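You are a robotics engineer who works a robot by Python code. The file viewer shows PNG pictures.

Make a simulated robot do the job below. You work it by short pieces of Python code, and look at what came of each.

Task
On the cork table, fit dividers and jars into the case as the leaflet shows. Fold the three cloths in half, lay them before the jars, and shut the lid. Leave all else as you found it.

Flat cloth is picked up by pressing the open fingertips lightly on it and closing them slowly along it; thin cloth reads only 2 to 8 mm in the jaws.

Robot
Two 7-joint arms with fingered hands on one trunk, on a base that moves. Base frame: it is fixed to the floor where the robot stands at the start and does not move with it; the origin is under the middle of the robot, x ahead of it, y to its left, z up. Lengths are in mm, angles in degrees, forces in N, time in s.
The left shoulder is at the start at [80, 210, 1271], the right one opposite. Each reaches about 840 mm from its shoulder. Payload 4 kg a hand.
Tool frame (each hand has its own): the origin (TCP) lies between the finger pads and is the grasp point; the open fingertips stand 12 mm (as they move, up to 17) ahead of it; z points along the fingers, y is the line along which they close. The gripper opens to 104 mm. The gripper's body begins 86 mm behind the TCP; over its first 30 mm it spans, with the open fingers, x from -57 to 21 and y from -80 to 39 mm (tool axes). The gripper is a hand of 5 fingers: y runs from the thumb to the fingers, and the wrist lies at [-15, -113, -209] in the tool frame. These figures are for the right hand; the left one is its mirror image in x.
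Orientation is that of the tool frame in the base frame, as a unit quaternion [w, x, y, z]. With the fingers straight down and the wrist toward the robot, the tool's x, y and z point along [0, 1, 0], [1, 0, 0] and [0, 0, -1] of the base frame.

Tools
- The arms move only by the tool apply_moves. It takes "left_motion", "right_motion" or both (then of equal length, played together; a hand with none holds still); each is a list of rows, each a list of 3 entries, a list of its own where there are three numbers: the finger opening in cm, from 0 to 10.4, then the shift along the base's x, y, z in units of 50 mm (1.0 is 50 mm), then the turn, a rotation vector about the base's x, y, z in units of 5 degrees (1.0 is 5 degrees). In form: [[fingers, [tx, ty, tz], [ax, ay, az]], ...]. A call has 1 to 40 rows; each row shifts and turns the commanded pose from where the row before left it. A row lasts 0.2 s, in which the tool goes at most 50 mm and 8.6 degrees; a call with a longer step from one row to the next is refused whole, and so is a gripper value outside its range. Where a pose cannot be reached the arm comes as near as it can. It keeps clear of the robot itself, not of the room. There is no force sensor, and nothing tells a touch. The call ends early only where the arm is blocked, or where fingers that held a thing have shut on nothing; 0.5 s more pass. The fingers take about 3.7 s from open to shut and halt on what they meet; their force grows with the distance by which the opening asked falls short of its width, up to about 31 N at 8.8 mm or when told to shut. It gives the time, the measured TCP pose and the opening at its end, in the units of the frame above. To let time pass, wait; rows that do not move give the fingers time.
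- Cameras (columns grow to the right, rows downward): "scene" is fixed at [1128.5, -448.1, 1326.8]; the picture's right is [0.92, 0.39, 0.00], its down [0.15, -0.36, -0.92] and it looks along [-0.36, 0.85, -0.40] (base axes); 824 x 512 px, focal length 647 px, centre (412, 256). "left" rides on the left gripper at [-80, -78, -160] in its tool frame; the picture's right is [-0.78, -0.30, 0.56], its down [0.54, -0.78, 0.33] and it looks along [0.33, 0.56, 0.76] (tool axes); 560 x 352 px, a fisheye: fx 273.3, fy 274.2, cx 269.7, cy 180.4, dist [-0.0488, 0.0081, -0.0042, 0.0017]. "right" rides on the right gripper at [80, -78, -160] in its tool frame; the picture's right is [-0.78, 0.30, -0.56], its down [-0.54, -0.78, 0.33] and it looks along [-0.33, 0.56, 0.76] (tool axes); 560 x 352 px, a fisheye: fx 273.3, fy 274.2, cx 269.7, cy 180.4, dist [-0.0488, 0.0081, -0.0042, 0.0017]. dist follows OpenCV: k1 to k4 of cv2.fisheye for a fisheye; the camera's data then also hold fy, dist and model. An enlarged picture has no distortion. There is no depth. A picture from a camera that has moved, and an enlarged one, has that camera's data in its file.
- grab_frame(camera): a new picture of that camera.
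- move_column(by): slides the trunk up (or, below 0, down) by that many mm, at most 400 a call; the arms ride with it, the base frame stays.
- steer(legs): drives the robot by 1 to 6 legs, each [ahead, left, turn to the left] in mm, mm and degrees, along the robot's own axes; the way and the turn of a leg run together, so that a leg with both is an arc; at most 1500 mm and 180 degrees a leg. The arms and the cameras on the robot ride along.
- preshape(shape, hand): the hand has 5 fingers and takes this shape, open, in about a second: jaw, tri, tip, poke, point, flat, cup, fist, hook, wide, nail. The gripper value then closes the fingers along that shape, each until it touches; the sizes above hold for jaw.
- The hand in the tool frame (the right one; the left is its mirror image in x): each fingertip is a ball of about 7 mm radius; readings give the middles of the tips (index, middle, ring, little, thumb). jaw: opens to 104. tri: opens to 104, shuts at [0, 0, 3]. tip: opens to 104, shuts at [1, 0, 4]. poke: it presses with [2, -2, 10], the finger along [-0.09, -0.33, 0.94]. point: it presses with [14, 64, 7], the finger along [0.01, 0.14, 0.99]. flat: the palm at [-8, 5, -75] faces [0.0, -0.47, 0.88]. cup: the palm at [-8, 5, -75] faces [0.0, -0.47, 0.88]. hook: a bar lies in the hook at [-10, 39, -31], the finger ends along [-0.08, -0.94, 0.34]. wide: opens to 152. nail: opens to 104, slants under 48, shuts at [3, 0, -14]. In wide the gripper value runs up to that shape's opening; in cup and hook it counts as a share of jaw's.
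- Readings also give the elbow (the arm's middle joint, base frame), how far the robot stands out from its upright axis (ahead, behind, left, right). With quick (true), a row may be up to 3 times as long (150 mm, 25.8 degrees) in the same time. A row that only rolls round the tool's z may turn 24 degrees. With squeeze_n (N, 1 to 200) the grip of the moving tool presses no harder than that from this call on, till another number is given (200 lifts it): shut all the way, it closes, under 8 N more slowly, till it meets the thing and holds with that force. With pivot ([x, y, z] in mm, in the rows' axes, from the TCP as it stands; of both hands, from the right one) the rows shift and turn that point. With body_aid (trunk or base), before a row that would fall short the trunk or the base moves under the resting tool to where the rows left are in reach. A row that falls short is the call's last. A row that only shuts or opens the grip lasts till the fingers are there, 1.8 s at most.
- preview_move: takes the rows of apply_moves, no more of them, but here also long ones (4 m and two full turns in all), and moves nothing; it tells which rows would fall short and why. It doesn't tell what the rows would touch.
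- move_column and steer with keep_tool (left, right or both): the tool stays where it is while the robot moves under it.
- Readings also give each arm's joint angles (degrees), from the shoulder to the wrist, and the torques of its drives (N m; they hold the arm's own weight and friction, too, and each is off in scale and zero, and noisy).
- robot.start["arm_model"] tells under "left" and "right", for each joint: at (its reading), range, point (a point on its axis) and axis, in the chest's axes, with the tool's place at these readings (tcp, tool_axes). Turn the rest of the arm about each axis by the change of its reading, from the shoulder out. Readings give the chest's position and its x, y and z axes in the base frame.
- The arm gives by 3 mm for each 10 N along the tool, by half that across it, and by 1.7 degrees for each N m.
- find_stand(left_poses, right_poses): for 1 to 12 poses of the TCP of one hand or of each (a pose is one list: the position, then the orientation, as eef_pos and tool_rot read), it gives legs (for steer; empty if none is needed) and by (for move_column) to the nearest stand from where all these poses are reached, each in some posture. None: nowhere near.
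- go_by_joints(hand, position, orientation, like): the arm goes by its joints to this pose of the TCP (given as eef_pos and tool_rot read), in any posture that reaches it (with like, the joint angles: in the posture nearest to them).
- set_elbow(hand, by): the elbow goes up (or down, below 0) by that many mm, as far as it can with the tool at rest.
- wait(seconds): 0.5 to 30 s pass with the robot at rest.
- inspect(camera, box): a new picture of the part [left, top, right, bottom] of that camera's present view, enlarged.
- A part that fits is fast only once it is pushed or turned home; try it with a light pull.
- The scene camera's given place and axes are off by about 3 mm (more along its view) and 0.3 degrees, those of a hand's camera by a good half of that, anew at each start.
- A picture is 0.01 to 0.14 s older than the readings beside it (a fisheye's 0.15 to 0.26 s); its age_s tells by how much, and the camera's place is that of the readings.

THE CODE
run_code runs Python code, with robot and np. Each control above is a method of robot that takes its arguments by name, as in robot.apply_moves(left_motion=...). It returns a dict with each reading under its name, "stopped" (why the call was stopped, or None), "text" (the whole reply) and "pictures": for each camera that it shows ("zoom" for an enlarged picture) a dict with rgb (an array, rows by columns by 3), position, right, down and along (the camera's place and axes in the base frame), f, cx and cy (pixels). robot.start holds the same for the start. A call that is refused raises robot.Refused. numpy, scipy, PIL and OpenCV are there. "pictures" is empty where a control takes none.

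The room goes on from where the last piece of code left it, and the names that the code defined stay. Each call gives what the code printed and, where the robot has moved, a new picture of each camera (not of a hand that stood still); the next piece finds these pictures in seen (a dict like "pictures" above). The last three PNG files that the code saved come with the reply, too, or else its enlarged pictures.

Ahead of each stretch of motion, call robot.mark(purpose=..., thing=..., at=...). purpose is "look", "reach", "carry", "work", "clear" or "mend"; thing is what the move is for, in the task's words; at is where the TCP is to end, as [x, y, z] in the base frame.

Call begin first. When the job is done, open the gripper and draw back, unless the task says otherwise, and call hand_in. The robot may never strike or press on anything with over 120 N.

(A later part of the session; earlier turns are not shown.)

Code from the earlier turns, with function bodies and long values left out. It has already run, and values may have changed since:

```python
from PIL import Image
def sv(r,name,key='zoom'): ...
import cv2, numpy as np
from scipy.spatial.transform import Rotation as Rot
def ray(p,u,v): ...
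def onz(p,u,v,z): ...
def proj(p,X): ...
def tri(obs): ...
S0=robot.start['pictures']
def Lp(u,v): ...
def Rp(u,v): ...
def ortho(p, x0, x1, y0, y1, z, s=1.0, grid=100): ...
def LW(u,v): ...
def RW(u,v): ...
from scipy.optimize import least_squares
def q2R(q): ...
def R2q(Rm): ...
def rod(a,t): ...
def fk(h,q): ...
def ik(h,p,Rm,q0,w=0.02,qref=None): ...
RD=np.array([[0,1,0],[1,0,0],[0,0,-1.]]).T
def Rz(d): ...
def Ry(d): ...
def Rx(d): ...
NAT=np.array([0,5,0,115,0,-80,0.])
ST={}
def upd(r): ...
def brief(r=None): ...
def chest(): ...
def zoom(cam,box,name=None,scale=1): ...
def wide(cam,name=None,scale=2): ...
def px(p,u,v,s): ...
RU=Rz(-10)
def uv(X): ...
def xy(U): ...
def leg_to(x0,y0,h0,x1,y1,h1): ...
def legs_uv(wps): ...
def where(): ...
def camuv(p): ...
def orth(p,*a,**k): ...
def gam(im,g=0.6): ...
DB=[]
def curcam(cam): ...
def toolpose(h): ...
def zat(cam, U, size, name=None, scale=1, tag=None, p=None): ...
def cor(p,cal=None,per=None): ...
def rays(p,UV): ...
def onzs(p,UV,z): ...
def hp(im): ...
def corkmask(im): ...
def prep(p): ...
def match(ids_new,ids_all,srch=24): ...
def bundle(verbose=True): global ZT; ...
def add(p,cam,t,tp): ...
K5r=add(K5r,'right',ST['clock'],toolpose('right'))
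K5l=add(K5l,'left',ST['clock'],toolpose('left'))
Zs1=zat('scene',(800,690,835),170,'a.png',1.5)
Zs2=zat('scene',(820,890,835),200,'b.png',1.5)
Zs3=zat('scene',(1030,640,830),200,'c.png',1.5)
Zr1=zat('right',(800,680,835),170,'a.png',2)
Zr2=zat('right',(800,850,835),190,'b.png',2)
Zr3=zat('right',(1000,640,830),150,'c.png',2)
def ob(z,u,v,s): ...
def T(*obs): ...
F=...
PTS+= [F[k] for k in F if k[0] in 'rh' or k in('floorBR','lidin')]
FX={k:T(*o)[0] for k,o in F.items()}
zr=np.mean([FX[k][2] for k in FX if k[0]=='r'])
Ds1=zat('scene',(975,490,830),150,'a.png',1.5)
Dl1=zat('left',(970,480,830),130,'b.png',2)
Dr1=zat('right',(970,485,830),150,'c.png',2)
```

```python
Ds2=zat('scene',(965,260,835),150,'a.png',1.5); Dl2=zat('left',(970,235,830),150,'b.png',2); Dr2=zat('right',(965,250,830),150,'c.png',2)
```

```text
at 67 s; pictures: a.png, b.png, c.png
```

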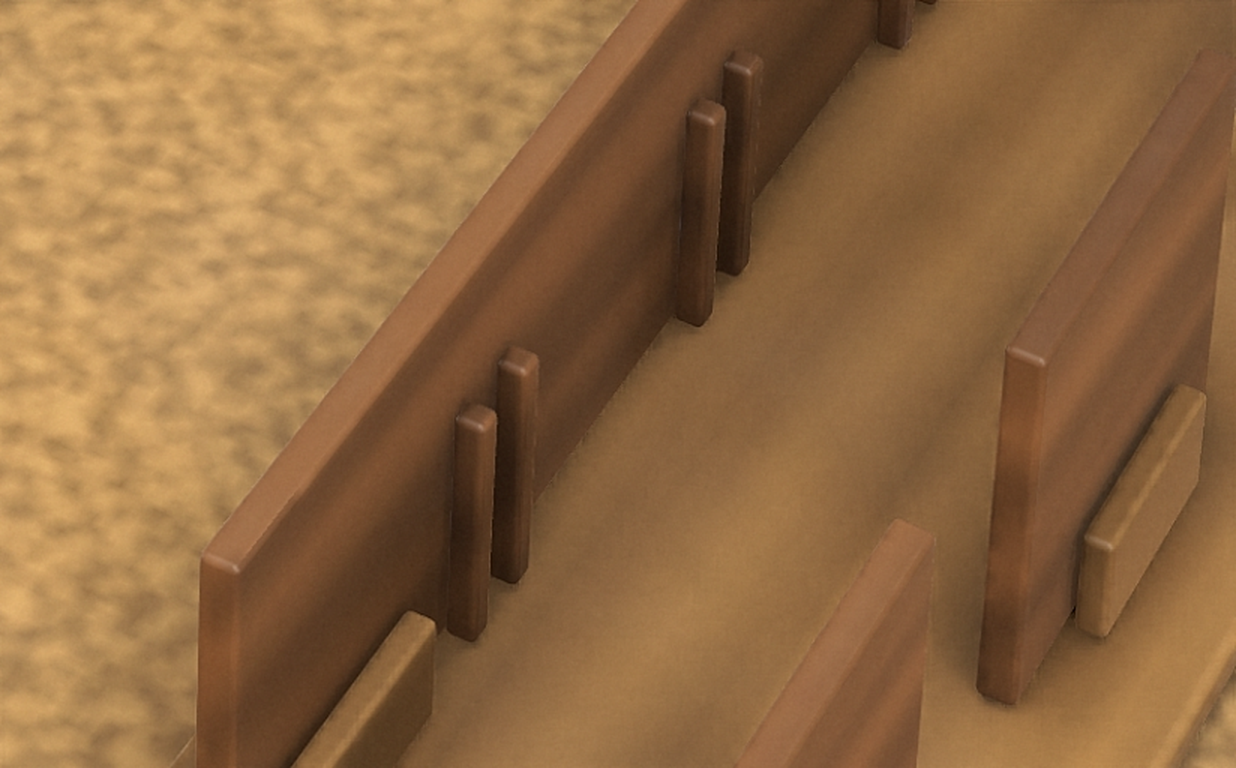

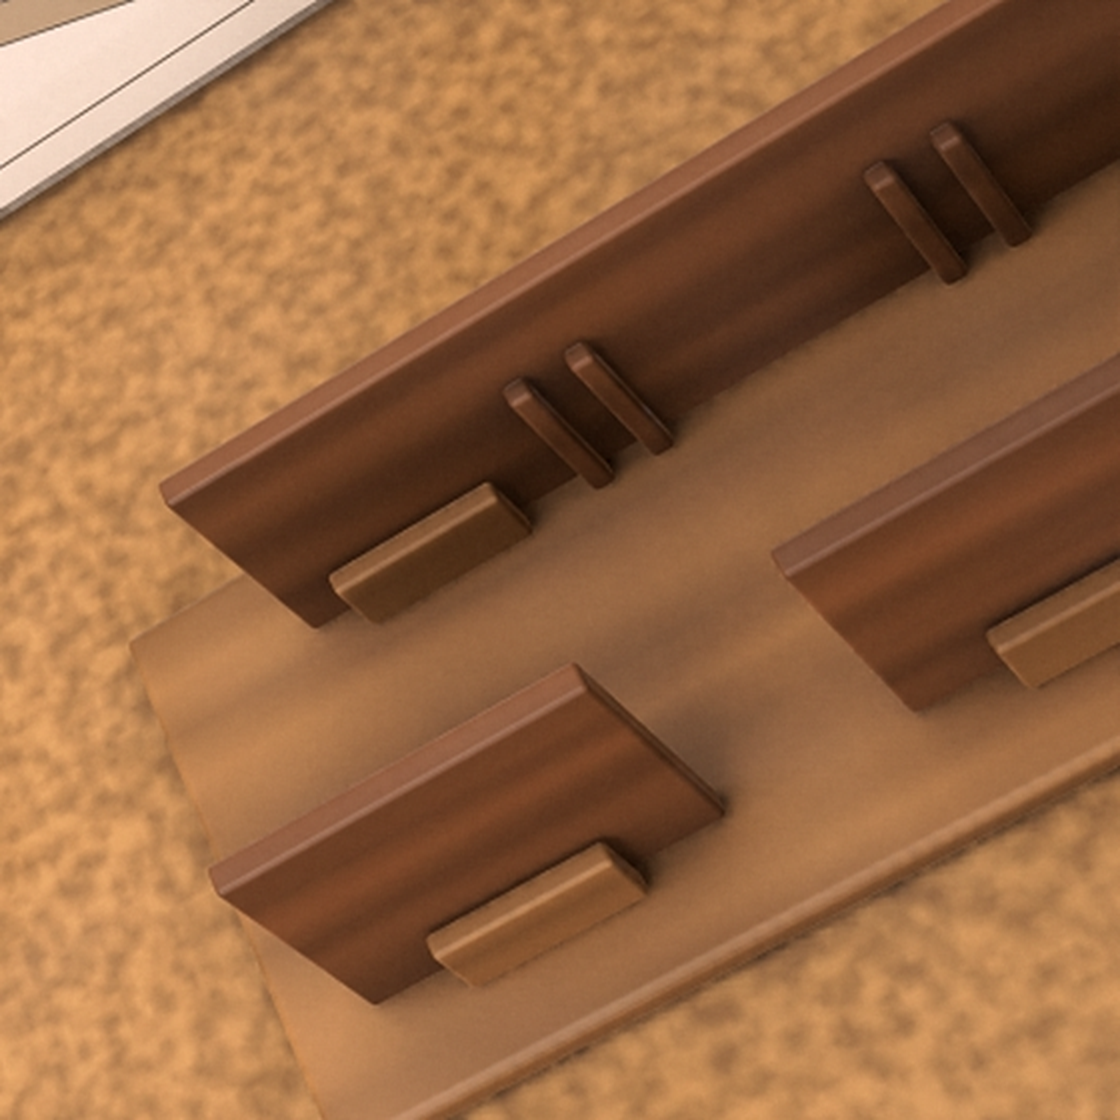

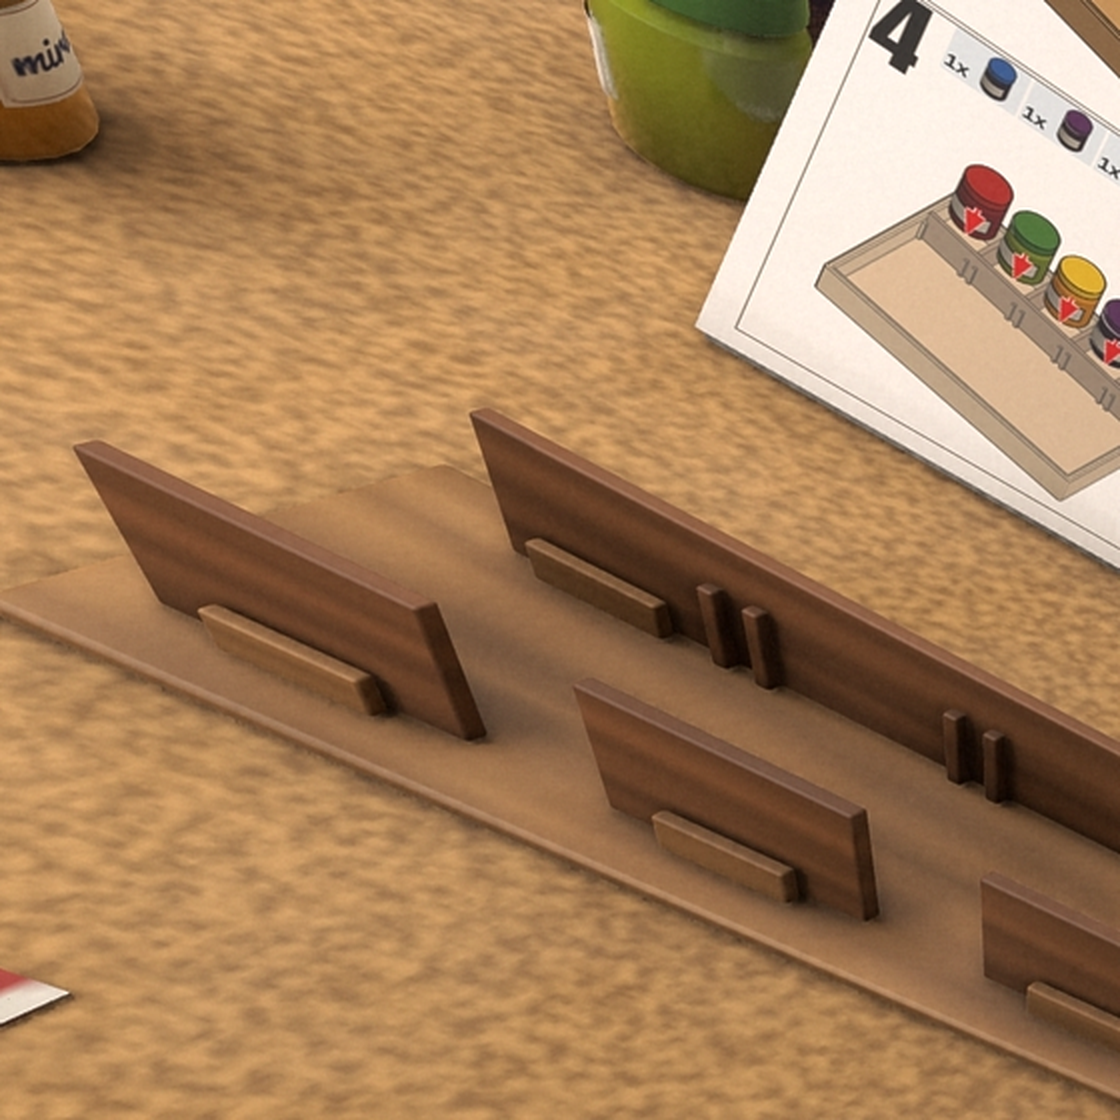

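```python
G=dict(
 LR=[ob(Ds1,404,73,1.5),ob(Dl1,431,394,2),ob(Dr1,775,418,2)], LL=[ob(Ds2,221,562,1.5),ob(Dl2,165,492,2),ob(Dr2,482,410,2)],
 s4R=[ob(Ds1,959,158,1.5),ob(Dl1,849,530,2),ob(Dr1,671,709,2)], s4L=[ob(Ds1,794,416,1.5),ob(Dl1,452,756,2),ob(Dr1,277,528,2)],
 s3R=[ob(Ds1,702,562,1.5),ob(Dl1,260,863,2),ob(Dr1,57,417,2)], s3L=[ob(Ds2,1027,357,1.5),ob(Dr2,988,877,2)],
 s2R=[ob(Ds2,914,527,1.5),ob(Dr2,858,815,2)], s2L=[ob(Dl2,779,561,2),ob(Dr2,581,684,2)],
 s1R=[ob(Dl2,578,671,2),ob(Dr2,426,606,2)], s1L=[ob(Dl2,215,880,2),ob(Dr2,88,444,2)],
 rib4a=[ob(Ds1,226,484,1.5),ob(Dl1,116,683,2),ob(Dr1,366,305,2)], rib4b=[ob(Ds1,262,437,1.5),ob(Dl1,173,648,2),ob(Dr1,432,337,2)],
 rib1a=[ob(Ds2,476,413,1.5),ob(Dl2,517,390,2),ob(Dr2,709,589,2)], rib1b=[ob(Ds2,518,356,1.5),ob(Dl2,579,353,2),ob(Dr2,755,610,2)],
 rib2a=[ob(Ds2,707,109,1.5),ob(Dl2,879,173,2),ob(Dr2,955,715,2)], rib2b=[ob(Ds2,744,59,1.5),ob(Dl2,943,133,2),ob(Dr2,994,735,2)],
 cleat=[ob(Ds1,850,637,1.5),ob(Dl1,598,841,2),ob(Dr1,324,714,2)], bot4=[ob(Dl1,497,918,2),ob(Dr1,227,691,2)], rack=[ob(Ds1,1110,520,1.5),ob(Dl1,1066,741,2),ob(Dr1,620,981,2)])
PTS+=[G[k] for k in G if k.startswith('rib')]
bundle()
GX={k:T(*o)[0] for k,o in G.items()}
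for k,o in G.items(): print(k,*T(*o))
from scipy.ndimage import map_coordinates
from scipy.spatial import ConvexHull
import itertools
SG=np.array(list(itertools.product([-1,1],repeat=3)),float)
EDG=[(i,j) for i in range(8) for j in range(i+1,8) if np.abs(SG[i]-SG[j]).sum()==2]
def boxpts(b,r=0):
    # b: u,v,z of centre; rotvec (deg); sizes along own u,v,z
    return np.array(b[:3])+(SG*(np.array(b[6:9])/2-r))@Rot.from_rotvec(np.radians(b[3:6])).as_matrix().T
def sil(p,b,r):
    P=boxpts(b,r); q=proj(p,P); h=ConvexHull(q).vertices
    return [(h[k],h[(k+1)%len(h)]) for k in range(len(h))]
def edgeobs(z,b,r=0.7,srch=1.5,step=2.5,keep=None,thr=4):
    p=cor(z); P=boxpts(b,r); c=proj(p,np.array(b[:3]))[0]; out=[]
    if 'sm' not in z: z['sm']=cv2.GaussianBlur(cv2.cvtColor(z['rgb'],cv2.COLOR_RGB2LAB).astype('f4'),(0,0),0.8)
    im=z['sm']; H,W=im.shape[:2]
    for i,j in sil(p,b,r):
        Ln=np.linalg.norm(P[i]-P[j]); n=max(1,int((Ln-2)/step))
        qi,qj=proj(p,P[[i,j]]); t=(qj-qi); 
        if np.linalg.norm(t)<4: continue
        t/=np.linalg.norm(t); nn=np.array([t[1],-t[0]])
        if nn@((qi+qj)/2-c)<0: nn=-nn
        for s in (np.arange(n)+.5)/n:
            s=1/Ln+s*(1-2/Ln)
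            X=P[i]*(1-s)+P[j]*s
            if keep is not None and not keep(X): continue
            q=proj(p,X)[0]; k=np.linalg.norm(proj(p,X+offdir(p,X,P[j]-P[i]))[0]-q)
            k=abs((proj(p,X+offdir(p,X,P[j]-P[i]))[0]-q)@nn)
            ds=np.arange(-srch*k-2,srch*k+2.01,0.5)+r*k
            S=q+ds[:,None]*nn
            if S.min()<3 or S[:,0].max()>W-4 or S[:,1].max()>H-4: continue
            pr=np.stack([np.mean([map_coordinates(im[...,ch],[S[:,1]+w*t[1],S[:,0]+w*t[0]],order=1) for w in (-2,-1,0,1,2)],0) for ch in range(3)],1)
            g=np.linalg.norm((pr[2:]-pr[:-2])*[1,2,2],axis=1); m=int(np.argmax(g))
            if g[m]<thr or m<1 or m>len(g)-2: continue
            dd=ds[m+1]+0.25*(g[m-1]-g[m+1])/(g[m-1]-2*g[m]+g[m+1]-1e-9)
            out.append((z['id'],i,j,q+dd*nn))
    return out
def offdir(p,X,e):
    n=np.cross(X-p['position'],e); return n/np.linalg.norm(n)
def fitbox(zs,b0,sig,r=0.7,srchs=(2,1,.7),keep=None,thr=4,verbose=True,ret=False):
    b=np.array(b0,float); sig=np.array(sig,float); free=sig>0
    for sr in srchs:
        O=[o for z in zs for o in edgeobs(z,b,r,sr,keep=(keep.get(z['id']) if isinstance(keep,dict) else keep),thr=thr)]
        C={z['id']:cor(z) for z in zs}
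        D=np.array([rays(C[o[0]],o[3][None])[0] for o in O]); Pc=np.array([C[o[0]]['position'] for o in O]); I=np.array([o[1] for o in O]); J=np.array([o[2] for o in O])
        def res(bb):
            P=boxpts(bb,r); N=np.cross(P[I]-Pc,P[J]-P[I]); N/=np.linalg.norm(N,axis=1)[:,None]
            N*=np.sign(np.einsum('ij,ij->i',N,P[I]-bb[:3]))[:,None]
            e=(P[J]-P[I]); e/=np.linalg.norm(e,axis=1)[:,None]
            w=P[I]-Pc; de=np.einsum('ij,ij->i',D,e); tt=(np.einsum('ij,ij->i',w,D)-de*np.einsum('ij,ij->i',w,e))/(1-de**2)
            return np.einsum('ij,ij->i',N,D)*tt-r
        def f(x):
            bb=b.copy(); bb[free]=x; return np.concatenate([res(bb)/0.2,(x-np.array(b0)[free])/sig[free]])
        s=least_squares(f,b[free],loss='cauchy'); b[free]=s.x
    e=res(b)
    if verbose: print('fit',b.round(2).tolist(),'n',len(O),'mad',np.median(np.abs(e)).round(2))
    return (b,O,e) if ret else b
def draw(z,boxes=(),pts=(),lines=(),name='a.png',s=2,obs=(),crop=None):
    p=cor(z); im=cv2.resize(z['rgb'],None,fx=s,fy=s,interpolation=cv2.INTER_CUBIC).copy()
    def I(q): return tuple(int(round(x)) for x in np.clip(((q+.5)*s-.5)*16,-1e6,1e6))
    for b in boxes:
        q=proj(p,boxpts(b))
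        for i,j in EDG: cv2.line(im,I(q[i]),I(q[j]),(0,255,255),1,cv2.LINE_AA,4)
    for a,b in lines:
        q=proj(p,[a,b]); cv2.line(im,I(q[0]),I(q[1]),(0,255,0),1,cv2.LINE_AA,4)
    for X in pts: cv2.circle(im,I(proj(p,X)[0]),3*16,(255,0,255),1,cv2.LINE_AA,4)
    for o in obs:
        if o[0]==z['id']: cv2.circle(im,I(o[3]),24,(255,255,0),-1,cv2.LINE_AA,4)
    if name: Image.fromarray(im).save(name)
    return im
DIV={}
for n,(a,b_) in dict(L=('LL','LR'),s1=('s1L','s1R'),s2=('s2L','s2R'),s3=('s3L','s3R'),s4=('s4L','s4R')).items():
    A,B=GX[a],GX[b_]; c=(A+B)/2; H=c[2]-GX['bot4'][2]; d=B-A
    b0=[c[0],c[1],c[2]-H/2,0,0,np.degrees(np.arctan2(-d[0],d[1])),5,np.linalg.norm(d)+.5,H]
    print(n,np.round(b0,2))
    DIV[n]=fitbox([Ds1,Ds2,Dl1,Dl2,Dr1,Dr2,K5l,K5r],b0,[2,2,2,.05,2,1,1,2,2])
draw(Dl1,DIV.values(),name='a.png'); draw(Ds2,DIV.values(),name='b.png',s=1.5)
```

```text
ZT 801.18 +- 1.86 median res 0.19
scene [1.59, 0.19, 2.61, -0.25, 0.14, 0.4]
left [0.36, -0.34, 1.72, -0.0, 0.03, 0.08]
right [0.24, -1.61, 0.49, -0.1, -0.04, -0.11]
('left', 11.4) [-0.19, -0.4, -0.06, -0.05, -0.01, -0.01]
('left', 67.3) [-0.39, -0.28, 0.01, -0.07, -0.02, 0.0]
('right', 11.4) [0.31, 0.37, -0.11, -0.28, 0.31, -0.02]
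('right', 67.3) [0.22, 0.23, 0.19, -0.06, 0.09, 0.01]
LR [948.99 490.58 856.84] [0.2, 0.3, 0.4]
LL [951.52 194.04 856.44] [0.2, 0.2, 0.4]
s4R [1008.64  507.06  856.78] [0.2, 0.2, 0.4]
s4L [1009.45  448.1   856.29] [0.1, 0.1, 0.2]
s3R [1009.67  417.27  856.7 ] [0.3, 0.2, 0.3]
s3L [983.95 332.54 800.25] [5.5, 5.5]
s2R [984.2  297.99 800.42] [5.4, 5.4]
s2L [1011.07  268.22  855.92] [0.3, 0.3]
s1R [1011.04  237.79  856.63] [0.1, 0.1]
s1L [1011.69  178.53  856.42] [0.1, 0.1]
rib4a [954.26 428.26 838.44] [0.2, 0.3, 0.1]
rib4b [954.07 438.85 838.51] [0.1, 0.2, 0.2]
rib1a [955.82 245.69 838.63] [0.2, 0.0, 0.2]
rib1b [955.58 256.32 838.88] [0.1, 0.3, 0.3]
rib2a [955.22 306.63 838.57] [0.0, 0.1, 0.0]
rib2b [955.16 317.09 838.81] [0.0, 0.1, 0.1]
cleat [1014.53  463.2   820.29] [0.0, 0.1, 0.1]
bot4 [1011.47  447.92  807.71] [0.0, 0.0]
rack [1028.01  521.32  805.68] [0.4, 0.5, 0.3]
L [950.25 342.31 832.17   0.     0.     0.49   5.   297.05  48.93]
fit [950.4, 342.1, 831.85, -0.01, 0.06, 0.48, 4.83, 297.51, 49.88] n 998 mad 0.07
s1 [1011.37  208.16  832.12    0.      0.      0.62    5.     59.76   48.82]
fit [1011.47, 207.93, 832.0, 0.01, -0.07, 0.52, 4.77, 59.99, 49.97] n 293 mad 0.05
s2 [997.63 283.1  817.94   0.     0.    42.07   5.    68.97  20.46]
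fit [998.19, 283.58, 818.89, 0.0, 4.41, 43.37, 1.64, 68.97, 27.59] n 50 mad 0.29
s3 [996.81 374.91 818.09   0.     0.   -16.88   5.   105.51  20.77]
fit [997.22, 374.79, 816.08, 0.0, 0.52, -15.57, 4.56, 105.51, 34.78] n 64 mad 0.65
s4 [1009.05  477.58  832.12    0.      0.      0.78    5.     59.47   48.83]
fit [1009.18, 477.28, 831.97, -0.03, -0.03, 0.32, 4.75, 59.96, 50.1] n 331 mad 0.08
at 67 s; pictures: a.png, b.png
```

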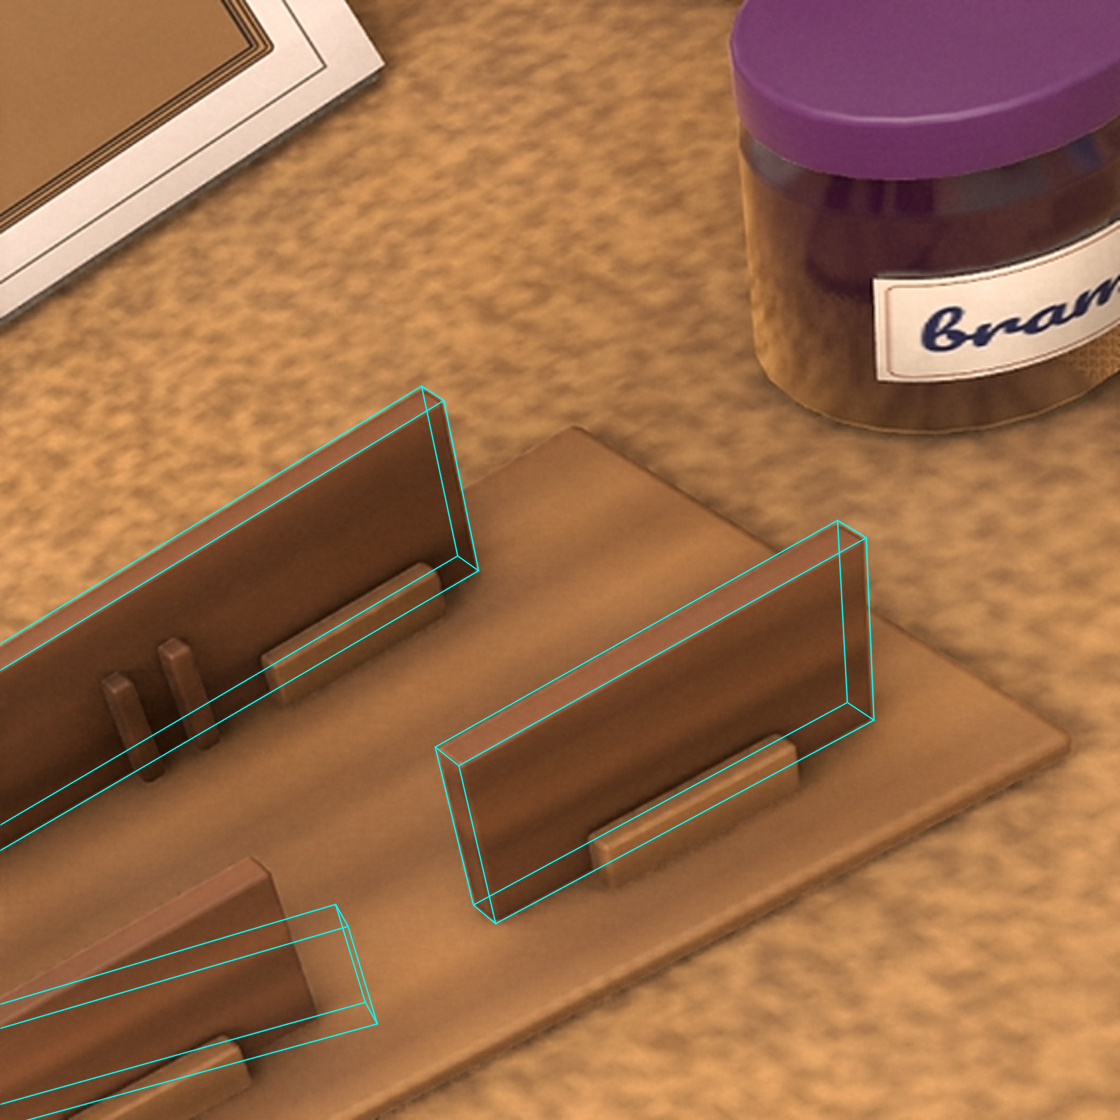

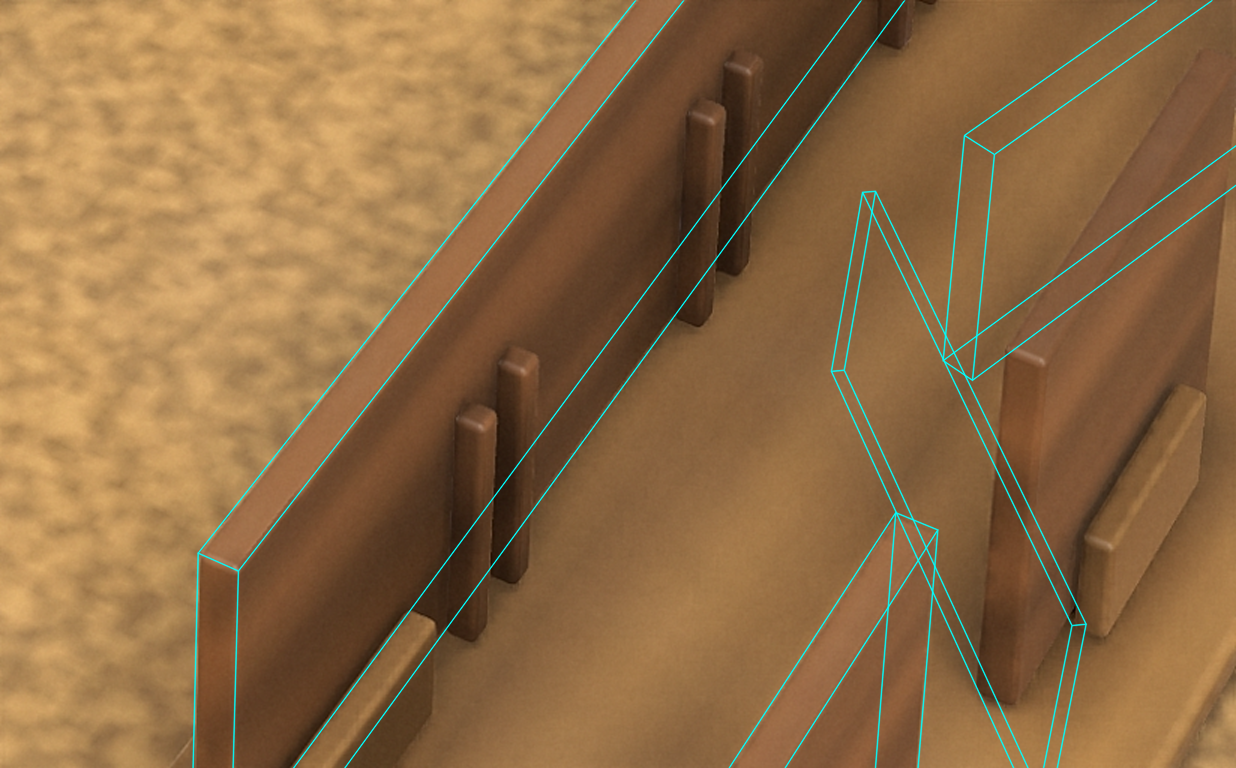

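```python
for n,k in (('s2',1/3),('s3',2/3)):
    DIV[n]=fitbox([Ds1,Ds2,Dl1,Dl2,Dr1,Dr2,K5l,K5r],DIV['s1']*(1-k)+DIV['s4']*k,[2,2,2,.05,2,1,1,2,2])
def RT(yaw,roll=0,pitch=0): return Rz(yaw)@Ry(-pitch)@Rx(roll)@RD
def ikroom(h,U,Rm,stand,q0=None):
    u,v,hd,cz=stand; A=Rz(hd); p=A.T@(np.array(U,float)-[u,v,cz])
    q,e1,e2=ik(h,p,A.T@Rm,NAT if q0 is None else q0,w=0.03,qref=NAT*[0,0,0,0.7,0,0.5,0])
    pts=fk(h,q)[2]@A.T+[u,v,cz]
    return q,e1,e2,pts
def chk(stand,poses):
    print('stand',stand)
    for n,h,U,Rm in poses:
        q,e1,e2,pts=ikroom(h,U,Rm,stand); print(f'  {n:9s}{h:6s}',q.round().astype(int),'err',round(e1,1),round(e2,1),'elbow',pts[3].round().astype(int),'wrist',pts[5].round().astype(int))
poses=[('Lpick','right',(950,342,848),RT(180)),('Lput','right',(871,760,850),RT(180)),
 ('s1pick','left',(1011,218,848),RT(180,8)),('s4pick','left',(1009,487,848),RT(180,8)),('s1put','left',(849,668,850),RT(90,8)),('s4put','left',(848,851,850),RT(90,8)),('s4up','left',(848,851,930),RT(90,8)),
 ('blue','left',(669,45,875),RT(210)),('red','left',(1034,1,875),RT(210)),('bluecell','left',(838,882,885),RT(140))]
for st in [(1440,540,155,1290),(1430,560,165,1290),(1450,500,145,1290)]: chk(st,poses)
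Ls=zat('scene',(760,760,1050),420,'a.png',1.5); Lr=zat('right',(760,700,1080),260,'b.png',2)
```

```text
fit [1010.73, 297.78, 833.59, -0.0, -0.08, 0.33, 4.75, 60.14, 46.68] n 322 mad 0.07
fit [1010.06, 387.66, 832.26, -0.01, -0.14, 0.7, 4.84, 59.82, 49.29] n 245 mad 0.11
stand (1440, 540, 155, 1290)
  Lpick    right  [-70  65 -17   4 -20 -45  67] err 9.5 2.3 elbow [1268  583 1147] wrist [1074  371 1058]
  Lput     right  [-21  39  -7  50   4 -52   1] err 0.0 0.0 elbow [1285  780 1045] wrist [ 984  775 1059]
  s1pick   left   [ 17 -16  41 108  25 -61 -37] err 0.0 0.0 elbow [1379  385 1006] wrist [1124  232 1057]
  s4pick   left   [  1 -16 -10 111 -29 -69  34] err 0.0 0.0 elbow [1372  341 1007] wrist [1122  501 1057]
  s1put    left   [  5  34  -5  57  35 -71 -74] err 0.0 0.0 elbow [1137  434 1031] wrist [ 863  555 1059]
  s4put    left   [-16  62  11  10  23 -46 -71] err 0.1 0.0 elbow [1090  556 1134] wrist [ 863  737 1059]
  s4up     left   [-15  59   0  30  27 -62 -59] err 0.0 0.0 elbow [1091  544 1120] wrist [ 862  737 1139]
  blue     left   [ 55  68   1   4  -1 -31   0] err 15.3 3.2 elbow [1048  249 1158] wrist [ 797  103 1083]
  red      left   [ 69  21  32  83  15 -75 -47] err 0.0 0.0 elbow [1206  327 1005] wrist [1140   45 1084]
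  bluecell left   [-23  61  -4  19  -4 -43  13] err 0.1 0.0 elbow [1110  571 1128] wrist [ 915  797 1094]
stand (1430, 560, 165, 1290)
  Lpick    right  [-65  64 -18   5 -20 -51  71] err 0.2 0.1 elbow [1237  587 1144] wrist [1064  357 1057]
  Lput     right  [-13  29  -6  65   1 -57   4] err 0.0 0.0 elbow [1282  792 1018] wrist [ 984  775 1059]
  s1pick   left   [ 18 -11  32 106  21 -63 -39] err 0.0 0.0 elbow [1372  393  999] wrist [1124  232 1057]
  s4pick   left   [ -4 -12 -13 108 -28 -69  32] err 0.0 0.0 elbow [1375  349 1001] wrist [1122  501 1057]
  s1put    left   [ -4  38  -6  51  37 -69 -76] err 0.0 0.0 elbow [1138  433 1044] wrist [ 863  554 1059]
  s4put    left   [-25  65  15   4  21 -43 -74] err 7.6 1.9 elbow [1101  554 1148] wrist [ 875  730 1060]
  s4up     left   [-25  66   4  18  25 -57 -64] err 0.1 0.0 elbow [1098  551 1150] wrist [ 862  737 1139]
  blue     left   [ 44  67   0   4  -2 -30   3] err 24.4 4.9 elbow [1065  250 1158] wrist [ 810  109 1082]
  red      left   [ 59  21  28  82  15 -74 -43] err 0.0 0.0 elbow [1227  321 1005] wrist [1140   45 1084]
  bluecell left   [-32  69  -4   4  -4 -36  12] err 2.1 0.5 elbow [1115  578 1164] wrist [ 918  795 1094]
stand (1450, 500, 145, 1290)
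  Lpick    right  [-73  65 -16   4 -18 -41  60] err 12.4 2.8 elbow [1297  559 1147] wrist [1078  373 1058]
  Lput     right  [-28  53  -4  26   8 -43  -8] err 0.0 0.0 elbow [1282  748 1094] wrist [ 984  775 1059]
  s1pick   left   [ 12 -27  47 111  27 -55 -25] err 0.0 0.0 elbow [1407  331 1028] wrist [1124  232 1057]
  s4pick   left   [  5 -17  -8 112 -31 -71  39] err 0.0 0.0 elbow [1356  318 1009] wrist [1122  501 1057]
  s1put    left   [ 12  32  -3  60  33 -71 -72] err 0.0 0.0 elbow [1134  428 1026] wrist [ 863  555 1059]
  s4put    left   [ -8  60   8  14  24 -47 -68] err 0.1 0.0 elbow [1086  547 1123] wrist [ 862  737 1059]
  s4up     left   [ -7  58   0  33  25 -62 -57] err 0.0 0.0 elbow [1085  537 1115] wrist [ 862  737 1139]
  blue     left   [ 65  68   1   4  -1 -34   0] err 4.5 1.0 elbow [1033  240 1159] wrist [ 781   93 1084]
  red      left   [ 75  19  37  87  16 -77 -49] err 0.0 0.0 elbow [1194  329 1002] wrist [1140   45 1084]
  bluecell left   [-15  60  -3  20  -6 -44  15] err 0.1 0.0 elbow [1104  565 1125] wrist [ 915  797 1094]
at 67 s; pictures: a.png, b.png
```

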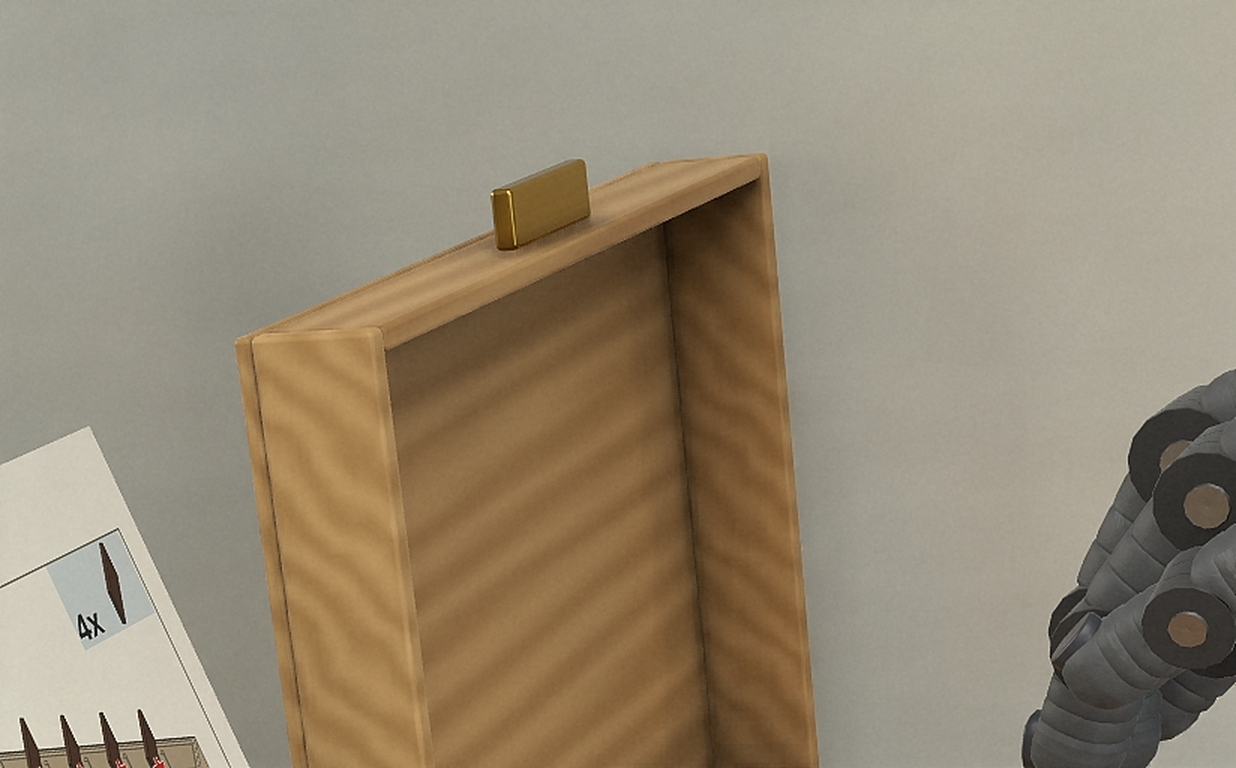

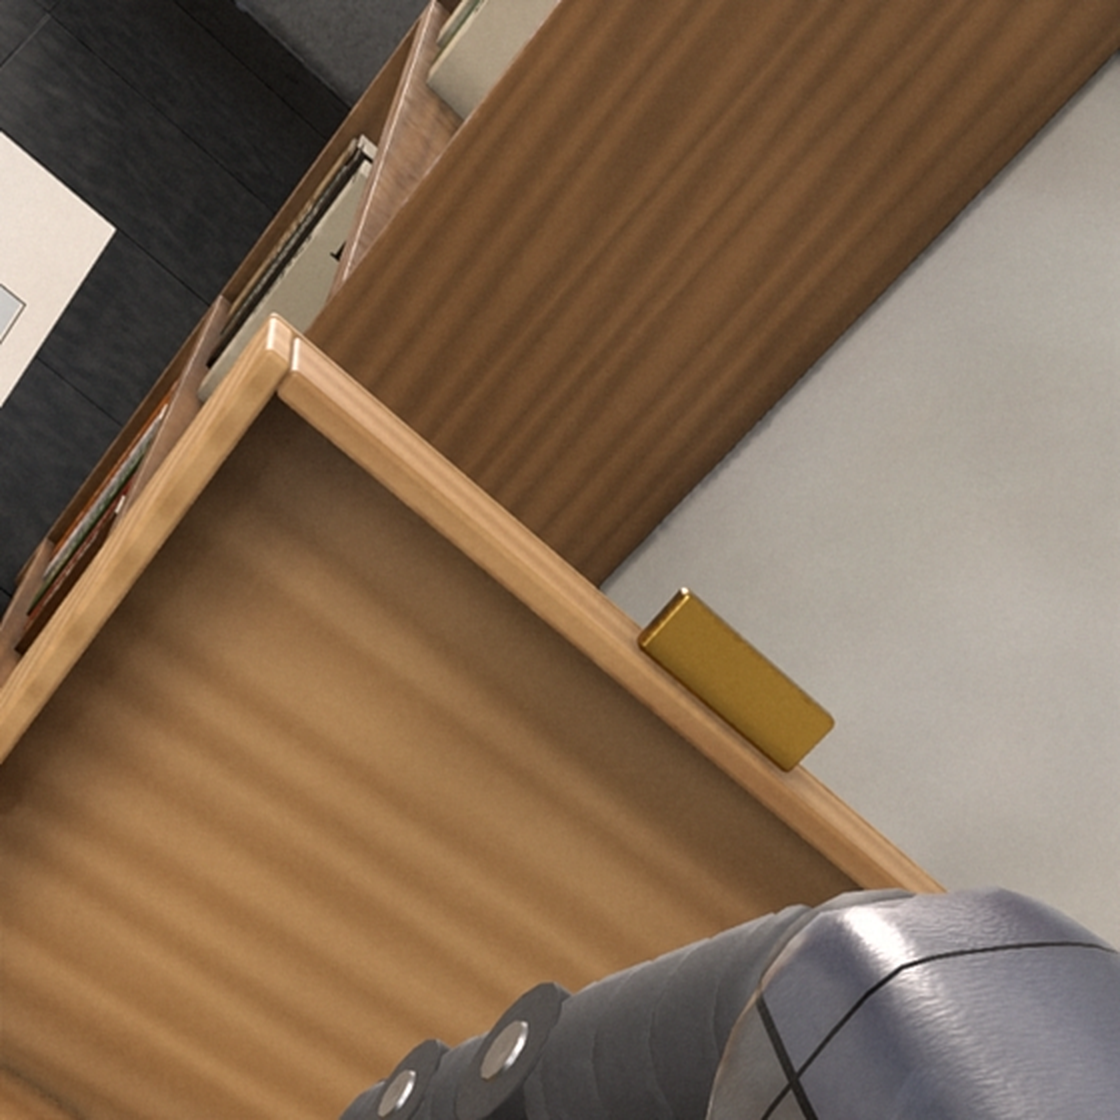

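```python
for n,o in dict(lidTL=[ob(Ls,379,328,1.5),ob(Lr,270,345,2)],tabTL=[ob(Ls,511,193,1.5),ob(Lr,684,594,2)],tabTR=[ob(Ls,585,161,1.5),ob(Lr,835,720,2)],tabBL=[ob(Ls,515,249,1.5),ob(Lr,641,645,2)],leaf=[ob(Ls,90,427,1.5),ob(Lr,115,229,2)]).items(): print(n,*T(*o))
def onplane(p,u,v,ax,val):
    o,d=ray(p,u,v); return o+d*(val-o[ax])/d[ax]
for x in (-75,0,80): print(x,onplane(*RW(300,1399),0,x),onplane(*RW(500,1399),0,x),onplane(*LW(1119,800),0,x),onplane(*LW(1119,700),0,x))
print([onz(*RW(*a),200) for a in ((305,1140),(418,1147))])
# hand camera housing, seen from the left camera at the start: corners put on the plane through its lens
o=np.array(S0['right']['position']); n=np.array(S0['right']['along']); Rr=q2R(robot.start['right_tool_rot']); tp=np.array(robot.start['right_eef_pos'])
for a in ((762,205),(825,205),(822,40),(897,25)):
    oo,d=ray(*LW(*a))
    for back in (0,14):
        X=oo+d*((o-n*back-oo)@n)/(d@n); print(a,back,'tool',Rr.T@(X-tp),'cam',np.array([S0['right'][k] for k in('right','down','along')])@(X-o))
st=(1430,520,150,1250)
chk(st,[('Lpick','left',(950,342,848),RT(180)),('Lput','left',(871,760,850),RT(180))]+poses[2:7]+[('park','right',(1200,800,1000),RT(170,0,15))])
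```

```text
lidTL [ 758.09  602.17 1094.87] [0.1, 0.1]
tabTL [ 738.55  729.49 1109.7 ] [0.1, 0.1]
tabTR [ 737.83  787.62 1110.58] [0.5, 0.5]
tabBL [ 740.39  730.55 1091.93] [0.3, 0.3]
leaf [ 687.2   558.04 1065.66] [0.1, 0.1]
-75 [-75.   -18.18 569.27] [ -75.   -215.07  597.21] [-75.   -72.03 413.53] [ -75.   -413.25  -58.18]
0 [  0.     8.76 678.78] [   0.   -156.78  702.27] [  0.     7.47 626.54] [   0.   -255.15  263.49]
80 [ 80.   37.5 795.6] [ 80.   -94.6  814.34] [ 80.    92.27 853.76] [ 80.   -86.52 606.61]
[array([-82.73,  85.19, 200.  ]), array([-81.71, -96.5 , 200.  ])]
(762, 205) 0 tool [  92.48  -70.69 -159.56] cam [ -7.76 -12.18   0.  ]
(762, 205) 14 tool [ 100.78  -82.35 -165.81] cam [-14.22  -9.65 -14.  ]
(825, 205) 0 tool [  80.88  -88.67 -151.52] cam [-8.59 10.67  0.  ]
(825, 205) 14 tool [  90.07  -98.96 -158.38] cam [-14.98  11.45 -14.  ]
(822, 40) 0 tool [  64.16  -58.12 -181.04] cam [ 29.9  -13.89   0.  ]
(822, 40) 14 tool [  74.63  -70.74 -185.65] cam [ 20.57 -11.23 -14.  ]
(897, 25) 0 tool [  53.48  -74.35 -173.88] cam [29.37  6.81 -0.  ]
(897, 25) 14 tool [  64.76  -85.73 -179.04] cam [ 20.08   7.89 -14.  ]
stand (1430, 520, 150, 1250)
  Lpick    left   [ 17 -14  23 117  11 -68  -9] err 0.0 0.0 elbow [1346  367  963] wrist [1063  327 1057]
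  Lput     left   [-22  37  -3  61 -28 -76  56] err 0.0 0.0 elbow [1156  506  998] wrist [ 984  745 1059]
  s1pick   left   [ 16 -22  47 117  28 -66 -32] err 0.0 0.0 elbow [1383  364  977] wrist [1125  232 1057]
  s4pick   left   [  2 -17 -11 120 -31 -78  35] err 0.0 0.0 elbow [1350  325  969] wrist [1122  501 1057]
  s1put    left   [  9  32  -5  69  33 -78 -68] err 0.0 0.0 elbow [1126  427  985] wrist [ 863  554 1059]
  s4put    left   [-12  55  -1  31  27 -57 -59] err 0.0 0.0 elbow [1085  535 1061] wrist [ 862  737 1059]
  s4up     left   [-11  57  -4  42  26 -69 -52] err 0.0 0.0 elbow [1075  536 1072] wrist [ 862  737 1139]
  park     right  [ -6 -16  -1 145  11 -78 -11] err 4.3 0.5 elbow [1562  701  967] wrist [1360  790 1171]
at 67 s; pictures: none, as the robot has not moved
```

```python
from scipy.spatial.transform import Slerp
GRIP={'left':104.,'right':104.}
def path(start,wps,v=180.,w=35.,blend=25.,n=None,ease=True):
    # start/wps: (pos,R,opening); returns dense samples with a time stamp
    K=[start]+list(wps); P=[];Q=[];O=[]
    for a,b in zip(K[:-1],K[1:]):
        ang=np.degrees(Rot.from_matrix(b[1]@a[1].T).magnitude()); d=np.linalg.norm(np.array(b[0])-a[0])
        vv=b[3] if len(b)>3 else v
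        m=max(2,int(np.ceil(max(d/vv,ang/w,abs(b[2]-a[2])/30. if d<1 and ang<1 else 0)/0.01)))
        s=np.arange(m)/m; P+=list(np.array(a[0])*(1-s[:,None])+np.array(b[0])*s[:,None]); O+=list(a[2]*(1-s)+b[2]*s)
        Q+=list(Slerp([0,1],Rot.from_matrix([a[1],b[1]]))(s).as_quat())
    P.append(np.array(K[-1][0],float));O.append(K[-1][2]);Q.append(Rot.from_matrix(K[-1][1]).as_quat())
    P,Q,O=np.array(P),np.array(Q),np.array(O)
    for i in range(1,len(Q)):
        if Q[i]@Q[i-1]<0: Q[i]=-Q[i]
    k=int(blend)
    if k>1:
        sm=lambda A: np.stack([np.convolve(np.r_[[A[0,j]]*(k-1),A[:,j],[A[-1,j]]*(k-1)],np.ones(k)/k,'valid') for j in range(A.shape[1])],1)
        P,Q,O=sm(P),sm(Q),sm(O[:,None])[:,0]
    return P,Q,O
def torows(PQO,n):
    P,Q,O=PQO; t=np.linspace(0,len(P)-1,n+1); x=np.arange(len(P))
    it=lambda A: np.stack([np.interp(t,x,A[:,j]) for j in range(A.shape[1])],1)
    p=it(P); r=Rot.from_quat(it(Q)); o=np.interp(t,x,O); rows=[]
    for i in range(n):
        rows.append([float(np.clip(o[i+1],0,152)/10),(RU@(p[i+1]-p[i])/50).tolist(),(RU@np.degrees((r[i+1]*r[i].inv()).as_rotvec())/5).tolist()])
    return rows
def mkrows(left=None,right=None,v=180.,w=35.,blend=25,hold=0,starts=None):
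    D={}
    for h,wps in (('left',left),('right',right)):
        if wps is None: continue
        p,Rm=starts[h] if starts and h in starts else toolpose(h); o=GRIP[h]; K=[]; pp,RR=p,Rm
        for x in wps:
            pp=pp if x[0] is None else np.array(x[0],float); RR=RR if x[1] is None else x[1]; o=o if x[2] is None else x[2]
            K.append((pp,RR,o)+tuple(x[3:]))
        D[h]=(path((p,Rm,GRIP[h]),K,v,w,blend),o)
    n=max(int(np.ceil((len(d[0][0])-1)/20)) for d in D.values())
    out={}
    for h,(pq,o) in D.items():
        out[h+'_motion']=torows(pq,n)+[[o/10,[0,0,0],[0,0,0]]]*hold
    return out,{h:d[1] for h,d in D.items()}
def play(rows,**kw):
    n=len(next(iter(rows.values())))
    for i in range(0,n,40):
        r=robot.apply_moves(**{k:x[i:i+40] for k,x in rows.items()},**kw); upd(r)
        if r['stopped']: print('STOPPED',r['stopped']); break
    return r
def move(left=None,right=None,v=180.,w=35.,blend=25,hold=0,starts=None,preview=False,**kw):
    rows,op=mkrows(left,right,v,w,blend,hold,starts)
    if preview:
        r=robot.preview_move(**{k:x[:40] for k,x in rows.items()}); print(len(next(iter(rows.values()))),'rows:',r['text'][:700]); return r
    r=play(rows,**kw); GRIP.update(op); return r
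def ypr(Rm):
    y,p,r=Rot.from_matrix(Rm@RD.T).as_euler('ZYX',degrees=True); return np.array([y%360,r,-p])
def show(*hs):
    print('t',ST['clock'],'stopped',ST['stopped'],'base',where().round(1),'chest z',ST['chest position'][2])
    for h in hs or ('left','right'):
        p,Rm=toolpose(h); print(' ',h,p.round(1),'yaw,roll,pitch',ypr(Rm).round(1),'open',ST[h+'_opening'],'q',np.round(ST[h+'_joint angles']).astype(int),'elbow',uv(ST[h+'_elbow']).round().astype(int))
def mark(purpose,thing,U): robot.mark(purpose=purpose,thing=thing,at=[float(a) for a in xy(U)])
def rel(stand,U,Rm):
    # the pose to take now so that the tool is at U,Rm once the robot is at stand
    u,v,hd=where(); A=Rz(hd)@Rz(-stand[2])
    return np.array([u,v,ST['chest position'][2]])+A@(np.array(U,float)-[stand[0],stand[1],stand[3]]),A@Rm
S1=(1430,520,150,1250)
mark('reach','long divider',(950,342,930))
l=rel(S1,(950,342,930),RT(180.5)); r_=rel(S1,(1166,815,960),RT(170,0,15)); print(l[0],r_[0])
move(left=[(*l,40)],right=[(*r_,None)],preview=True)
move(left=[(*l,40)],right=[(*r_,None)]); show()
upd(robot.steer(legs=legs_uv([S1[:3]]))); show()
```

```text
[1233.86   41.17 1121.  ] [1199.8   560.04 1151.  ]
8 rows: every row is in reach
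left fingertips at the last pose, as now bent (base frame): [[1166.0, -188.0, 1118.0], [1170.0, -204.0, 1117.0], [1175.0, -221.0, 1121.0], [1182.0, -234.0, 1140.0], [1278.0, -156.0, 1119.0]]
right fingertips at the last pose, as now bent (base frame): [[1224.0, 329.0, 1163.0], [1221.0, 346.0, 1163.0], [1219.0, 363.0, 1166.0], [1224.0, 378.0, 1184.0], [1335.0, 351.0, 1134.0]]
t 69.3 stopped None base [1572.1  425.5  178.3] chest z 1441.0
  left [1234.9   40.8 1121.2] yaw,roll,pitch [208.6  -0.1   0.1] open 38.0 q [ 19  -4  27 128  11 -88 -11] elbow [1517  240 1143]
  right [1200.2  559.4 1151.5] yaw,roll,pitch [198.4   0.2  15. ] open 103.7 q [ -5 -17  -2 136  11 -68 -13] elbow [1603  647 1160]
t 71.6 stopped None base [1424.8  525.   149.6] chest z 1441.0
  left [ 946.3  345.8 1121. ] yaw,roll,pitch [179.9   0.1   0.1] open 40.3 q [ 19  -4  27 128  10 -88 -11] elbow [1291  384 1143]
  right [1165.8  817.4 1150.6] yaw,roll,pitch [169.8   0.2  15. ] open 103.7 q [ -5 -17  -2 136  11 -68 -13] elbow [1562  699 1160]
at 72 s; pictures: scene, right, left
```

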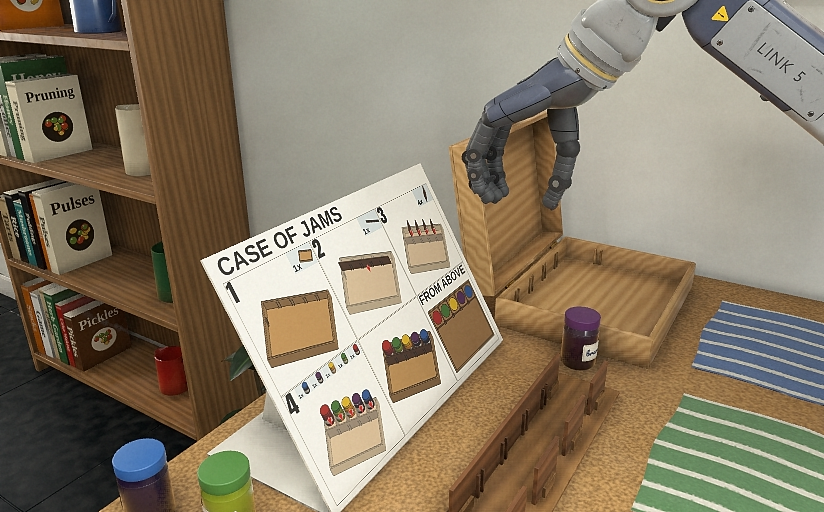

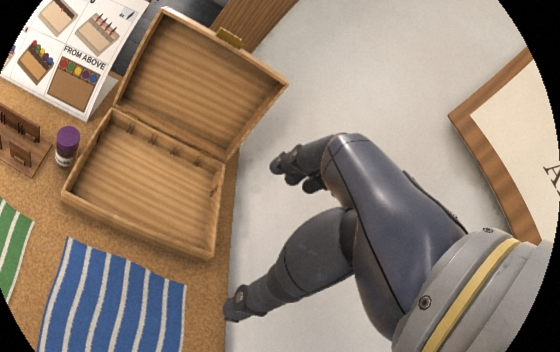

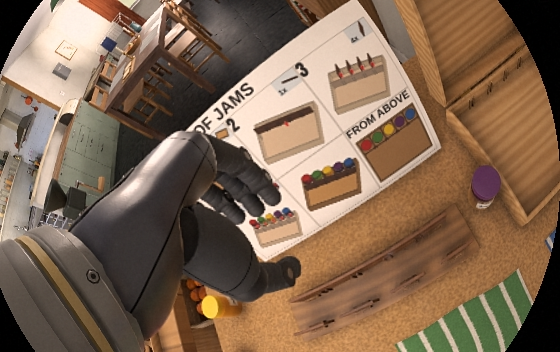

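```python
def snap(cam,Us,size,tag=None):
    p=curcam(cam); out=[]
    for U in Us:
        c=proj(camuv(p),U)[0]; H,W=p['rgb'].shape[:2]
        if 8<c[0]<W-8 and 8<c[1]<H-8: out.append(zat(cam,U,size,tag=tag,p=p))
        else: print('not in view',cam,U)
    return out
def recal(zs,ref=None,verbose=True):
    ref=ref if ref is not None else [z['id'] for z in DB if z['tag']=='cork' or z['id'] in (16,17,18)]
    n=match([z['id'] for z in zs],ref); print('matches',n); bundle(verbose)
a=snap('right',[(1080,680,801),(1080,860,801),(920,560,801),(1050,500,801)],190,'cork'); b=snap('left',[(880,330,801),(890,500,801),(1060,330,801),(1060,500,801),(1050,180,801)],190,'cork')
R6a,R6b,R6c,R6d=snap('right',[(850,660,835),(850,860,835),(1020,630,835),(1020,880,835)],150)
L6=zat('left',(952,342,840),230,'a.png',2)
recal(a+b)
draw(R6a,name='b.png'); draw(R6b,name='c.png');
```

```text
not in view left (1050, 180, 801)
matches 1070
ZT 800.69 +- 1.51 median res 0.19
scene [0.87, 0.86, 2.39, -0.22, 0.22, 0.42]
left [-0.56, 0.31, 2.07, 0.02, 0.11, 0.13]
right [-0.28, -2.3, -0.33, -0.18, -0.05, -0.1]
('left', 11.4) [-0.1, -0.16, -0.05, -0.04, -0.04, -0.03]
('left', 67.3) [-0.15, 0.34, 0.15, -0.05, -0.02, -0.01]
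('left', 71.6) [0.01, -1.12, -0.13, -0.0, -0.02, 0.01]
('right', 11.4) [0.18, 0.26, -0.45, -0.29, 0.25, -0.06]
('right', 67.3) [0.5, 1.45, 0.22, -0.04, 0.08, -0.0]
('right', 71.6) [-0.4, -0.63, 0.25, -0.01, -0.0, 0.05]
at 72 s; pictures: a.png, b.png, c.png
```

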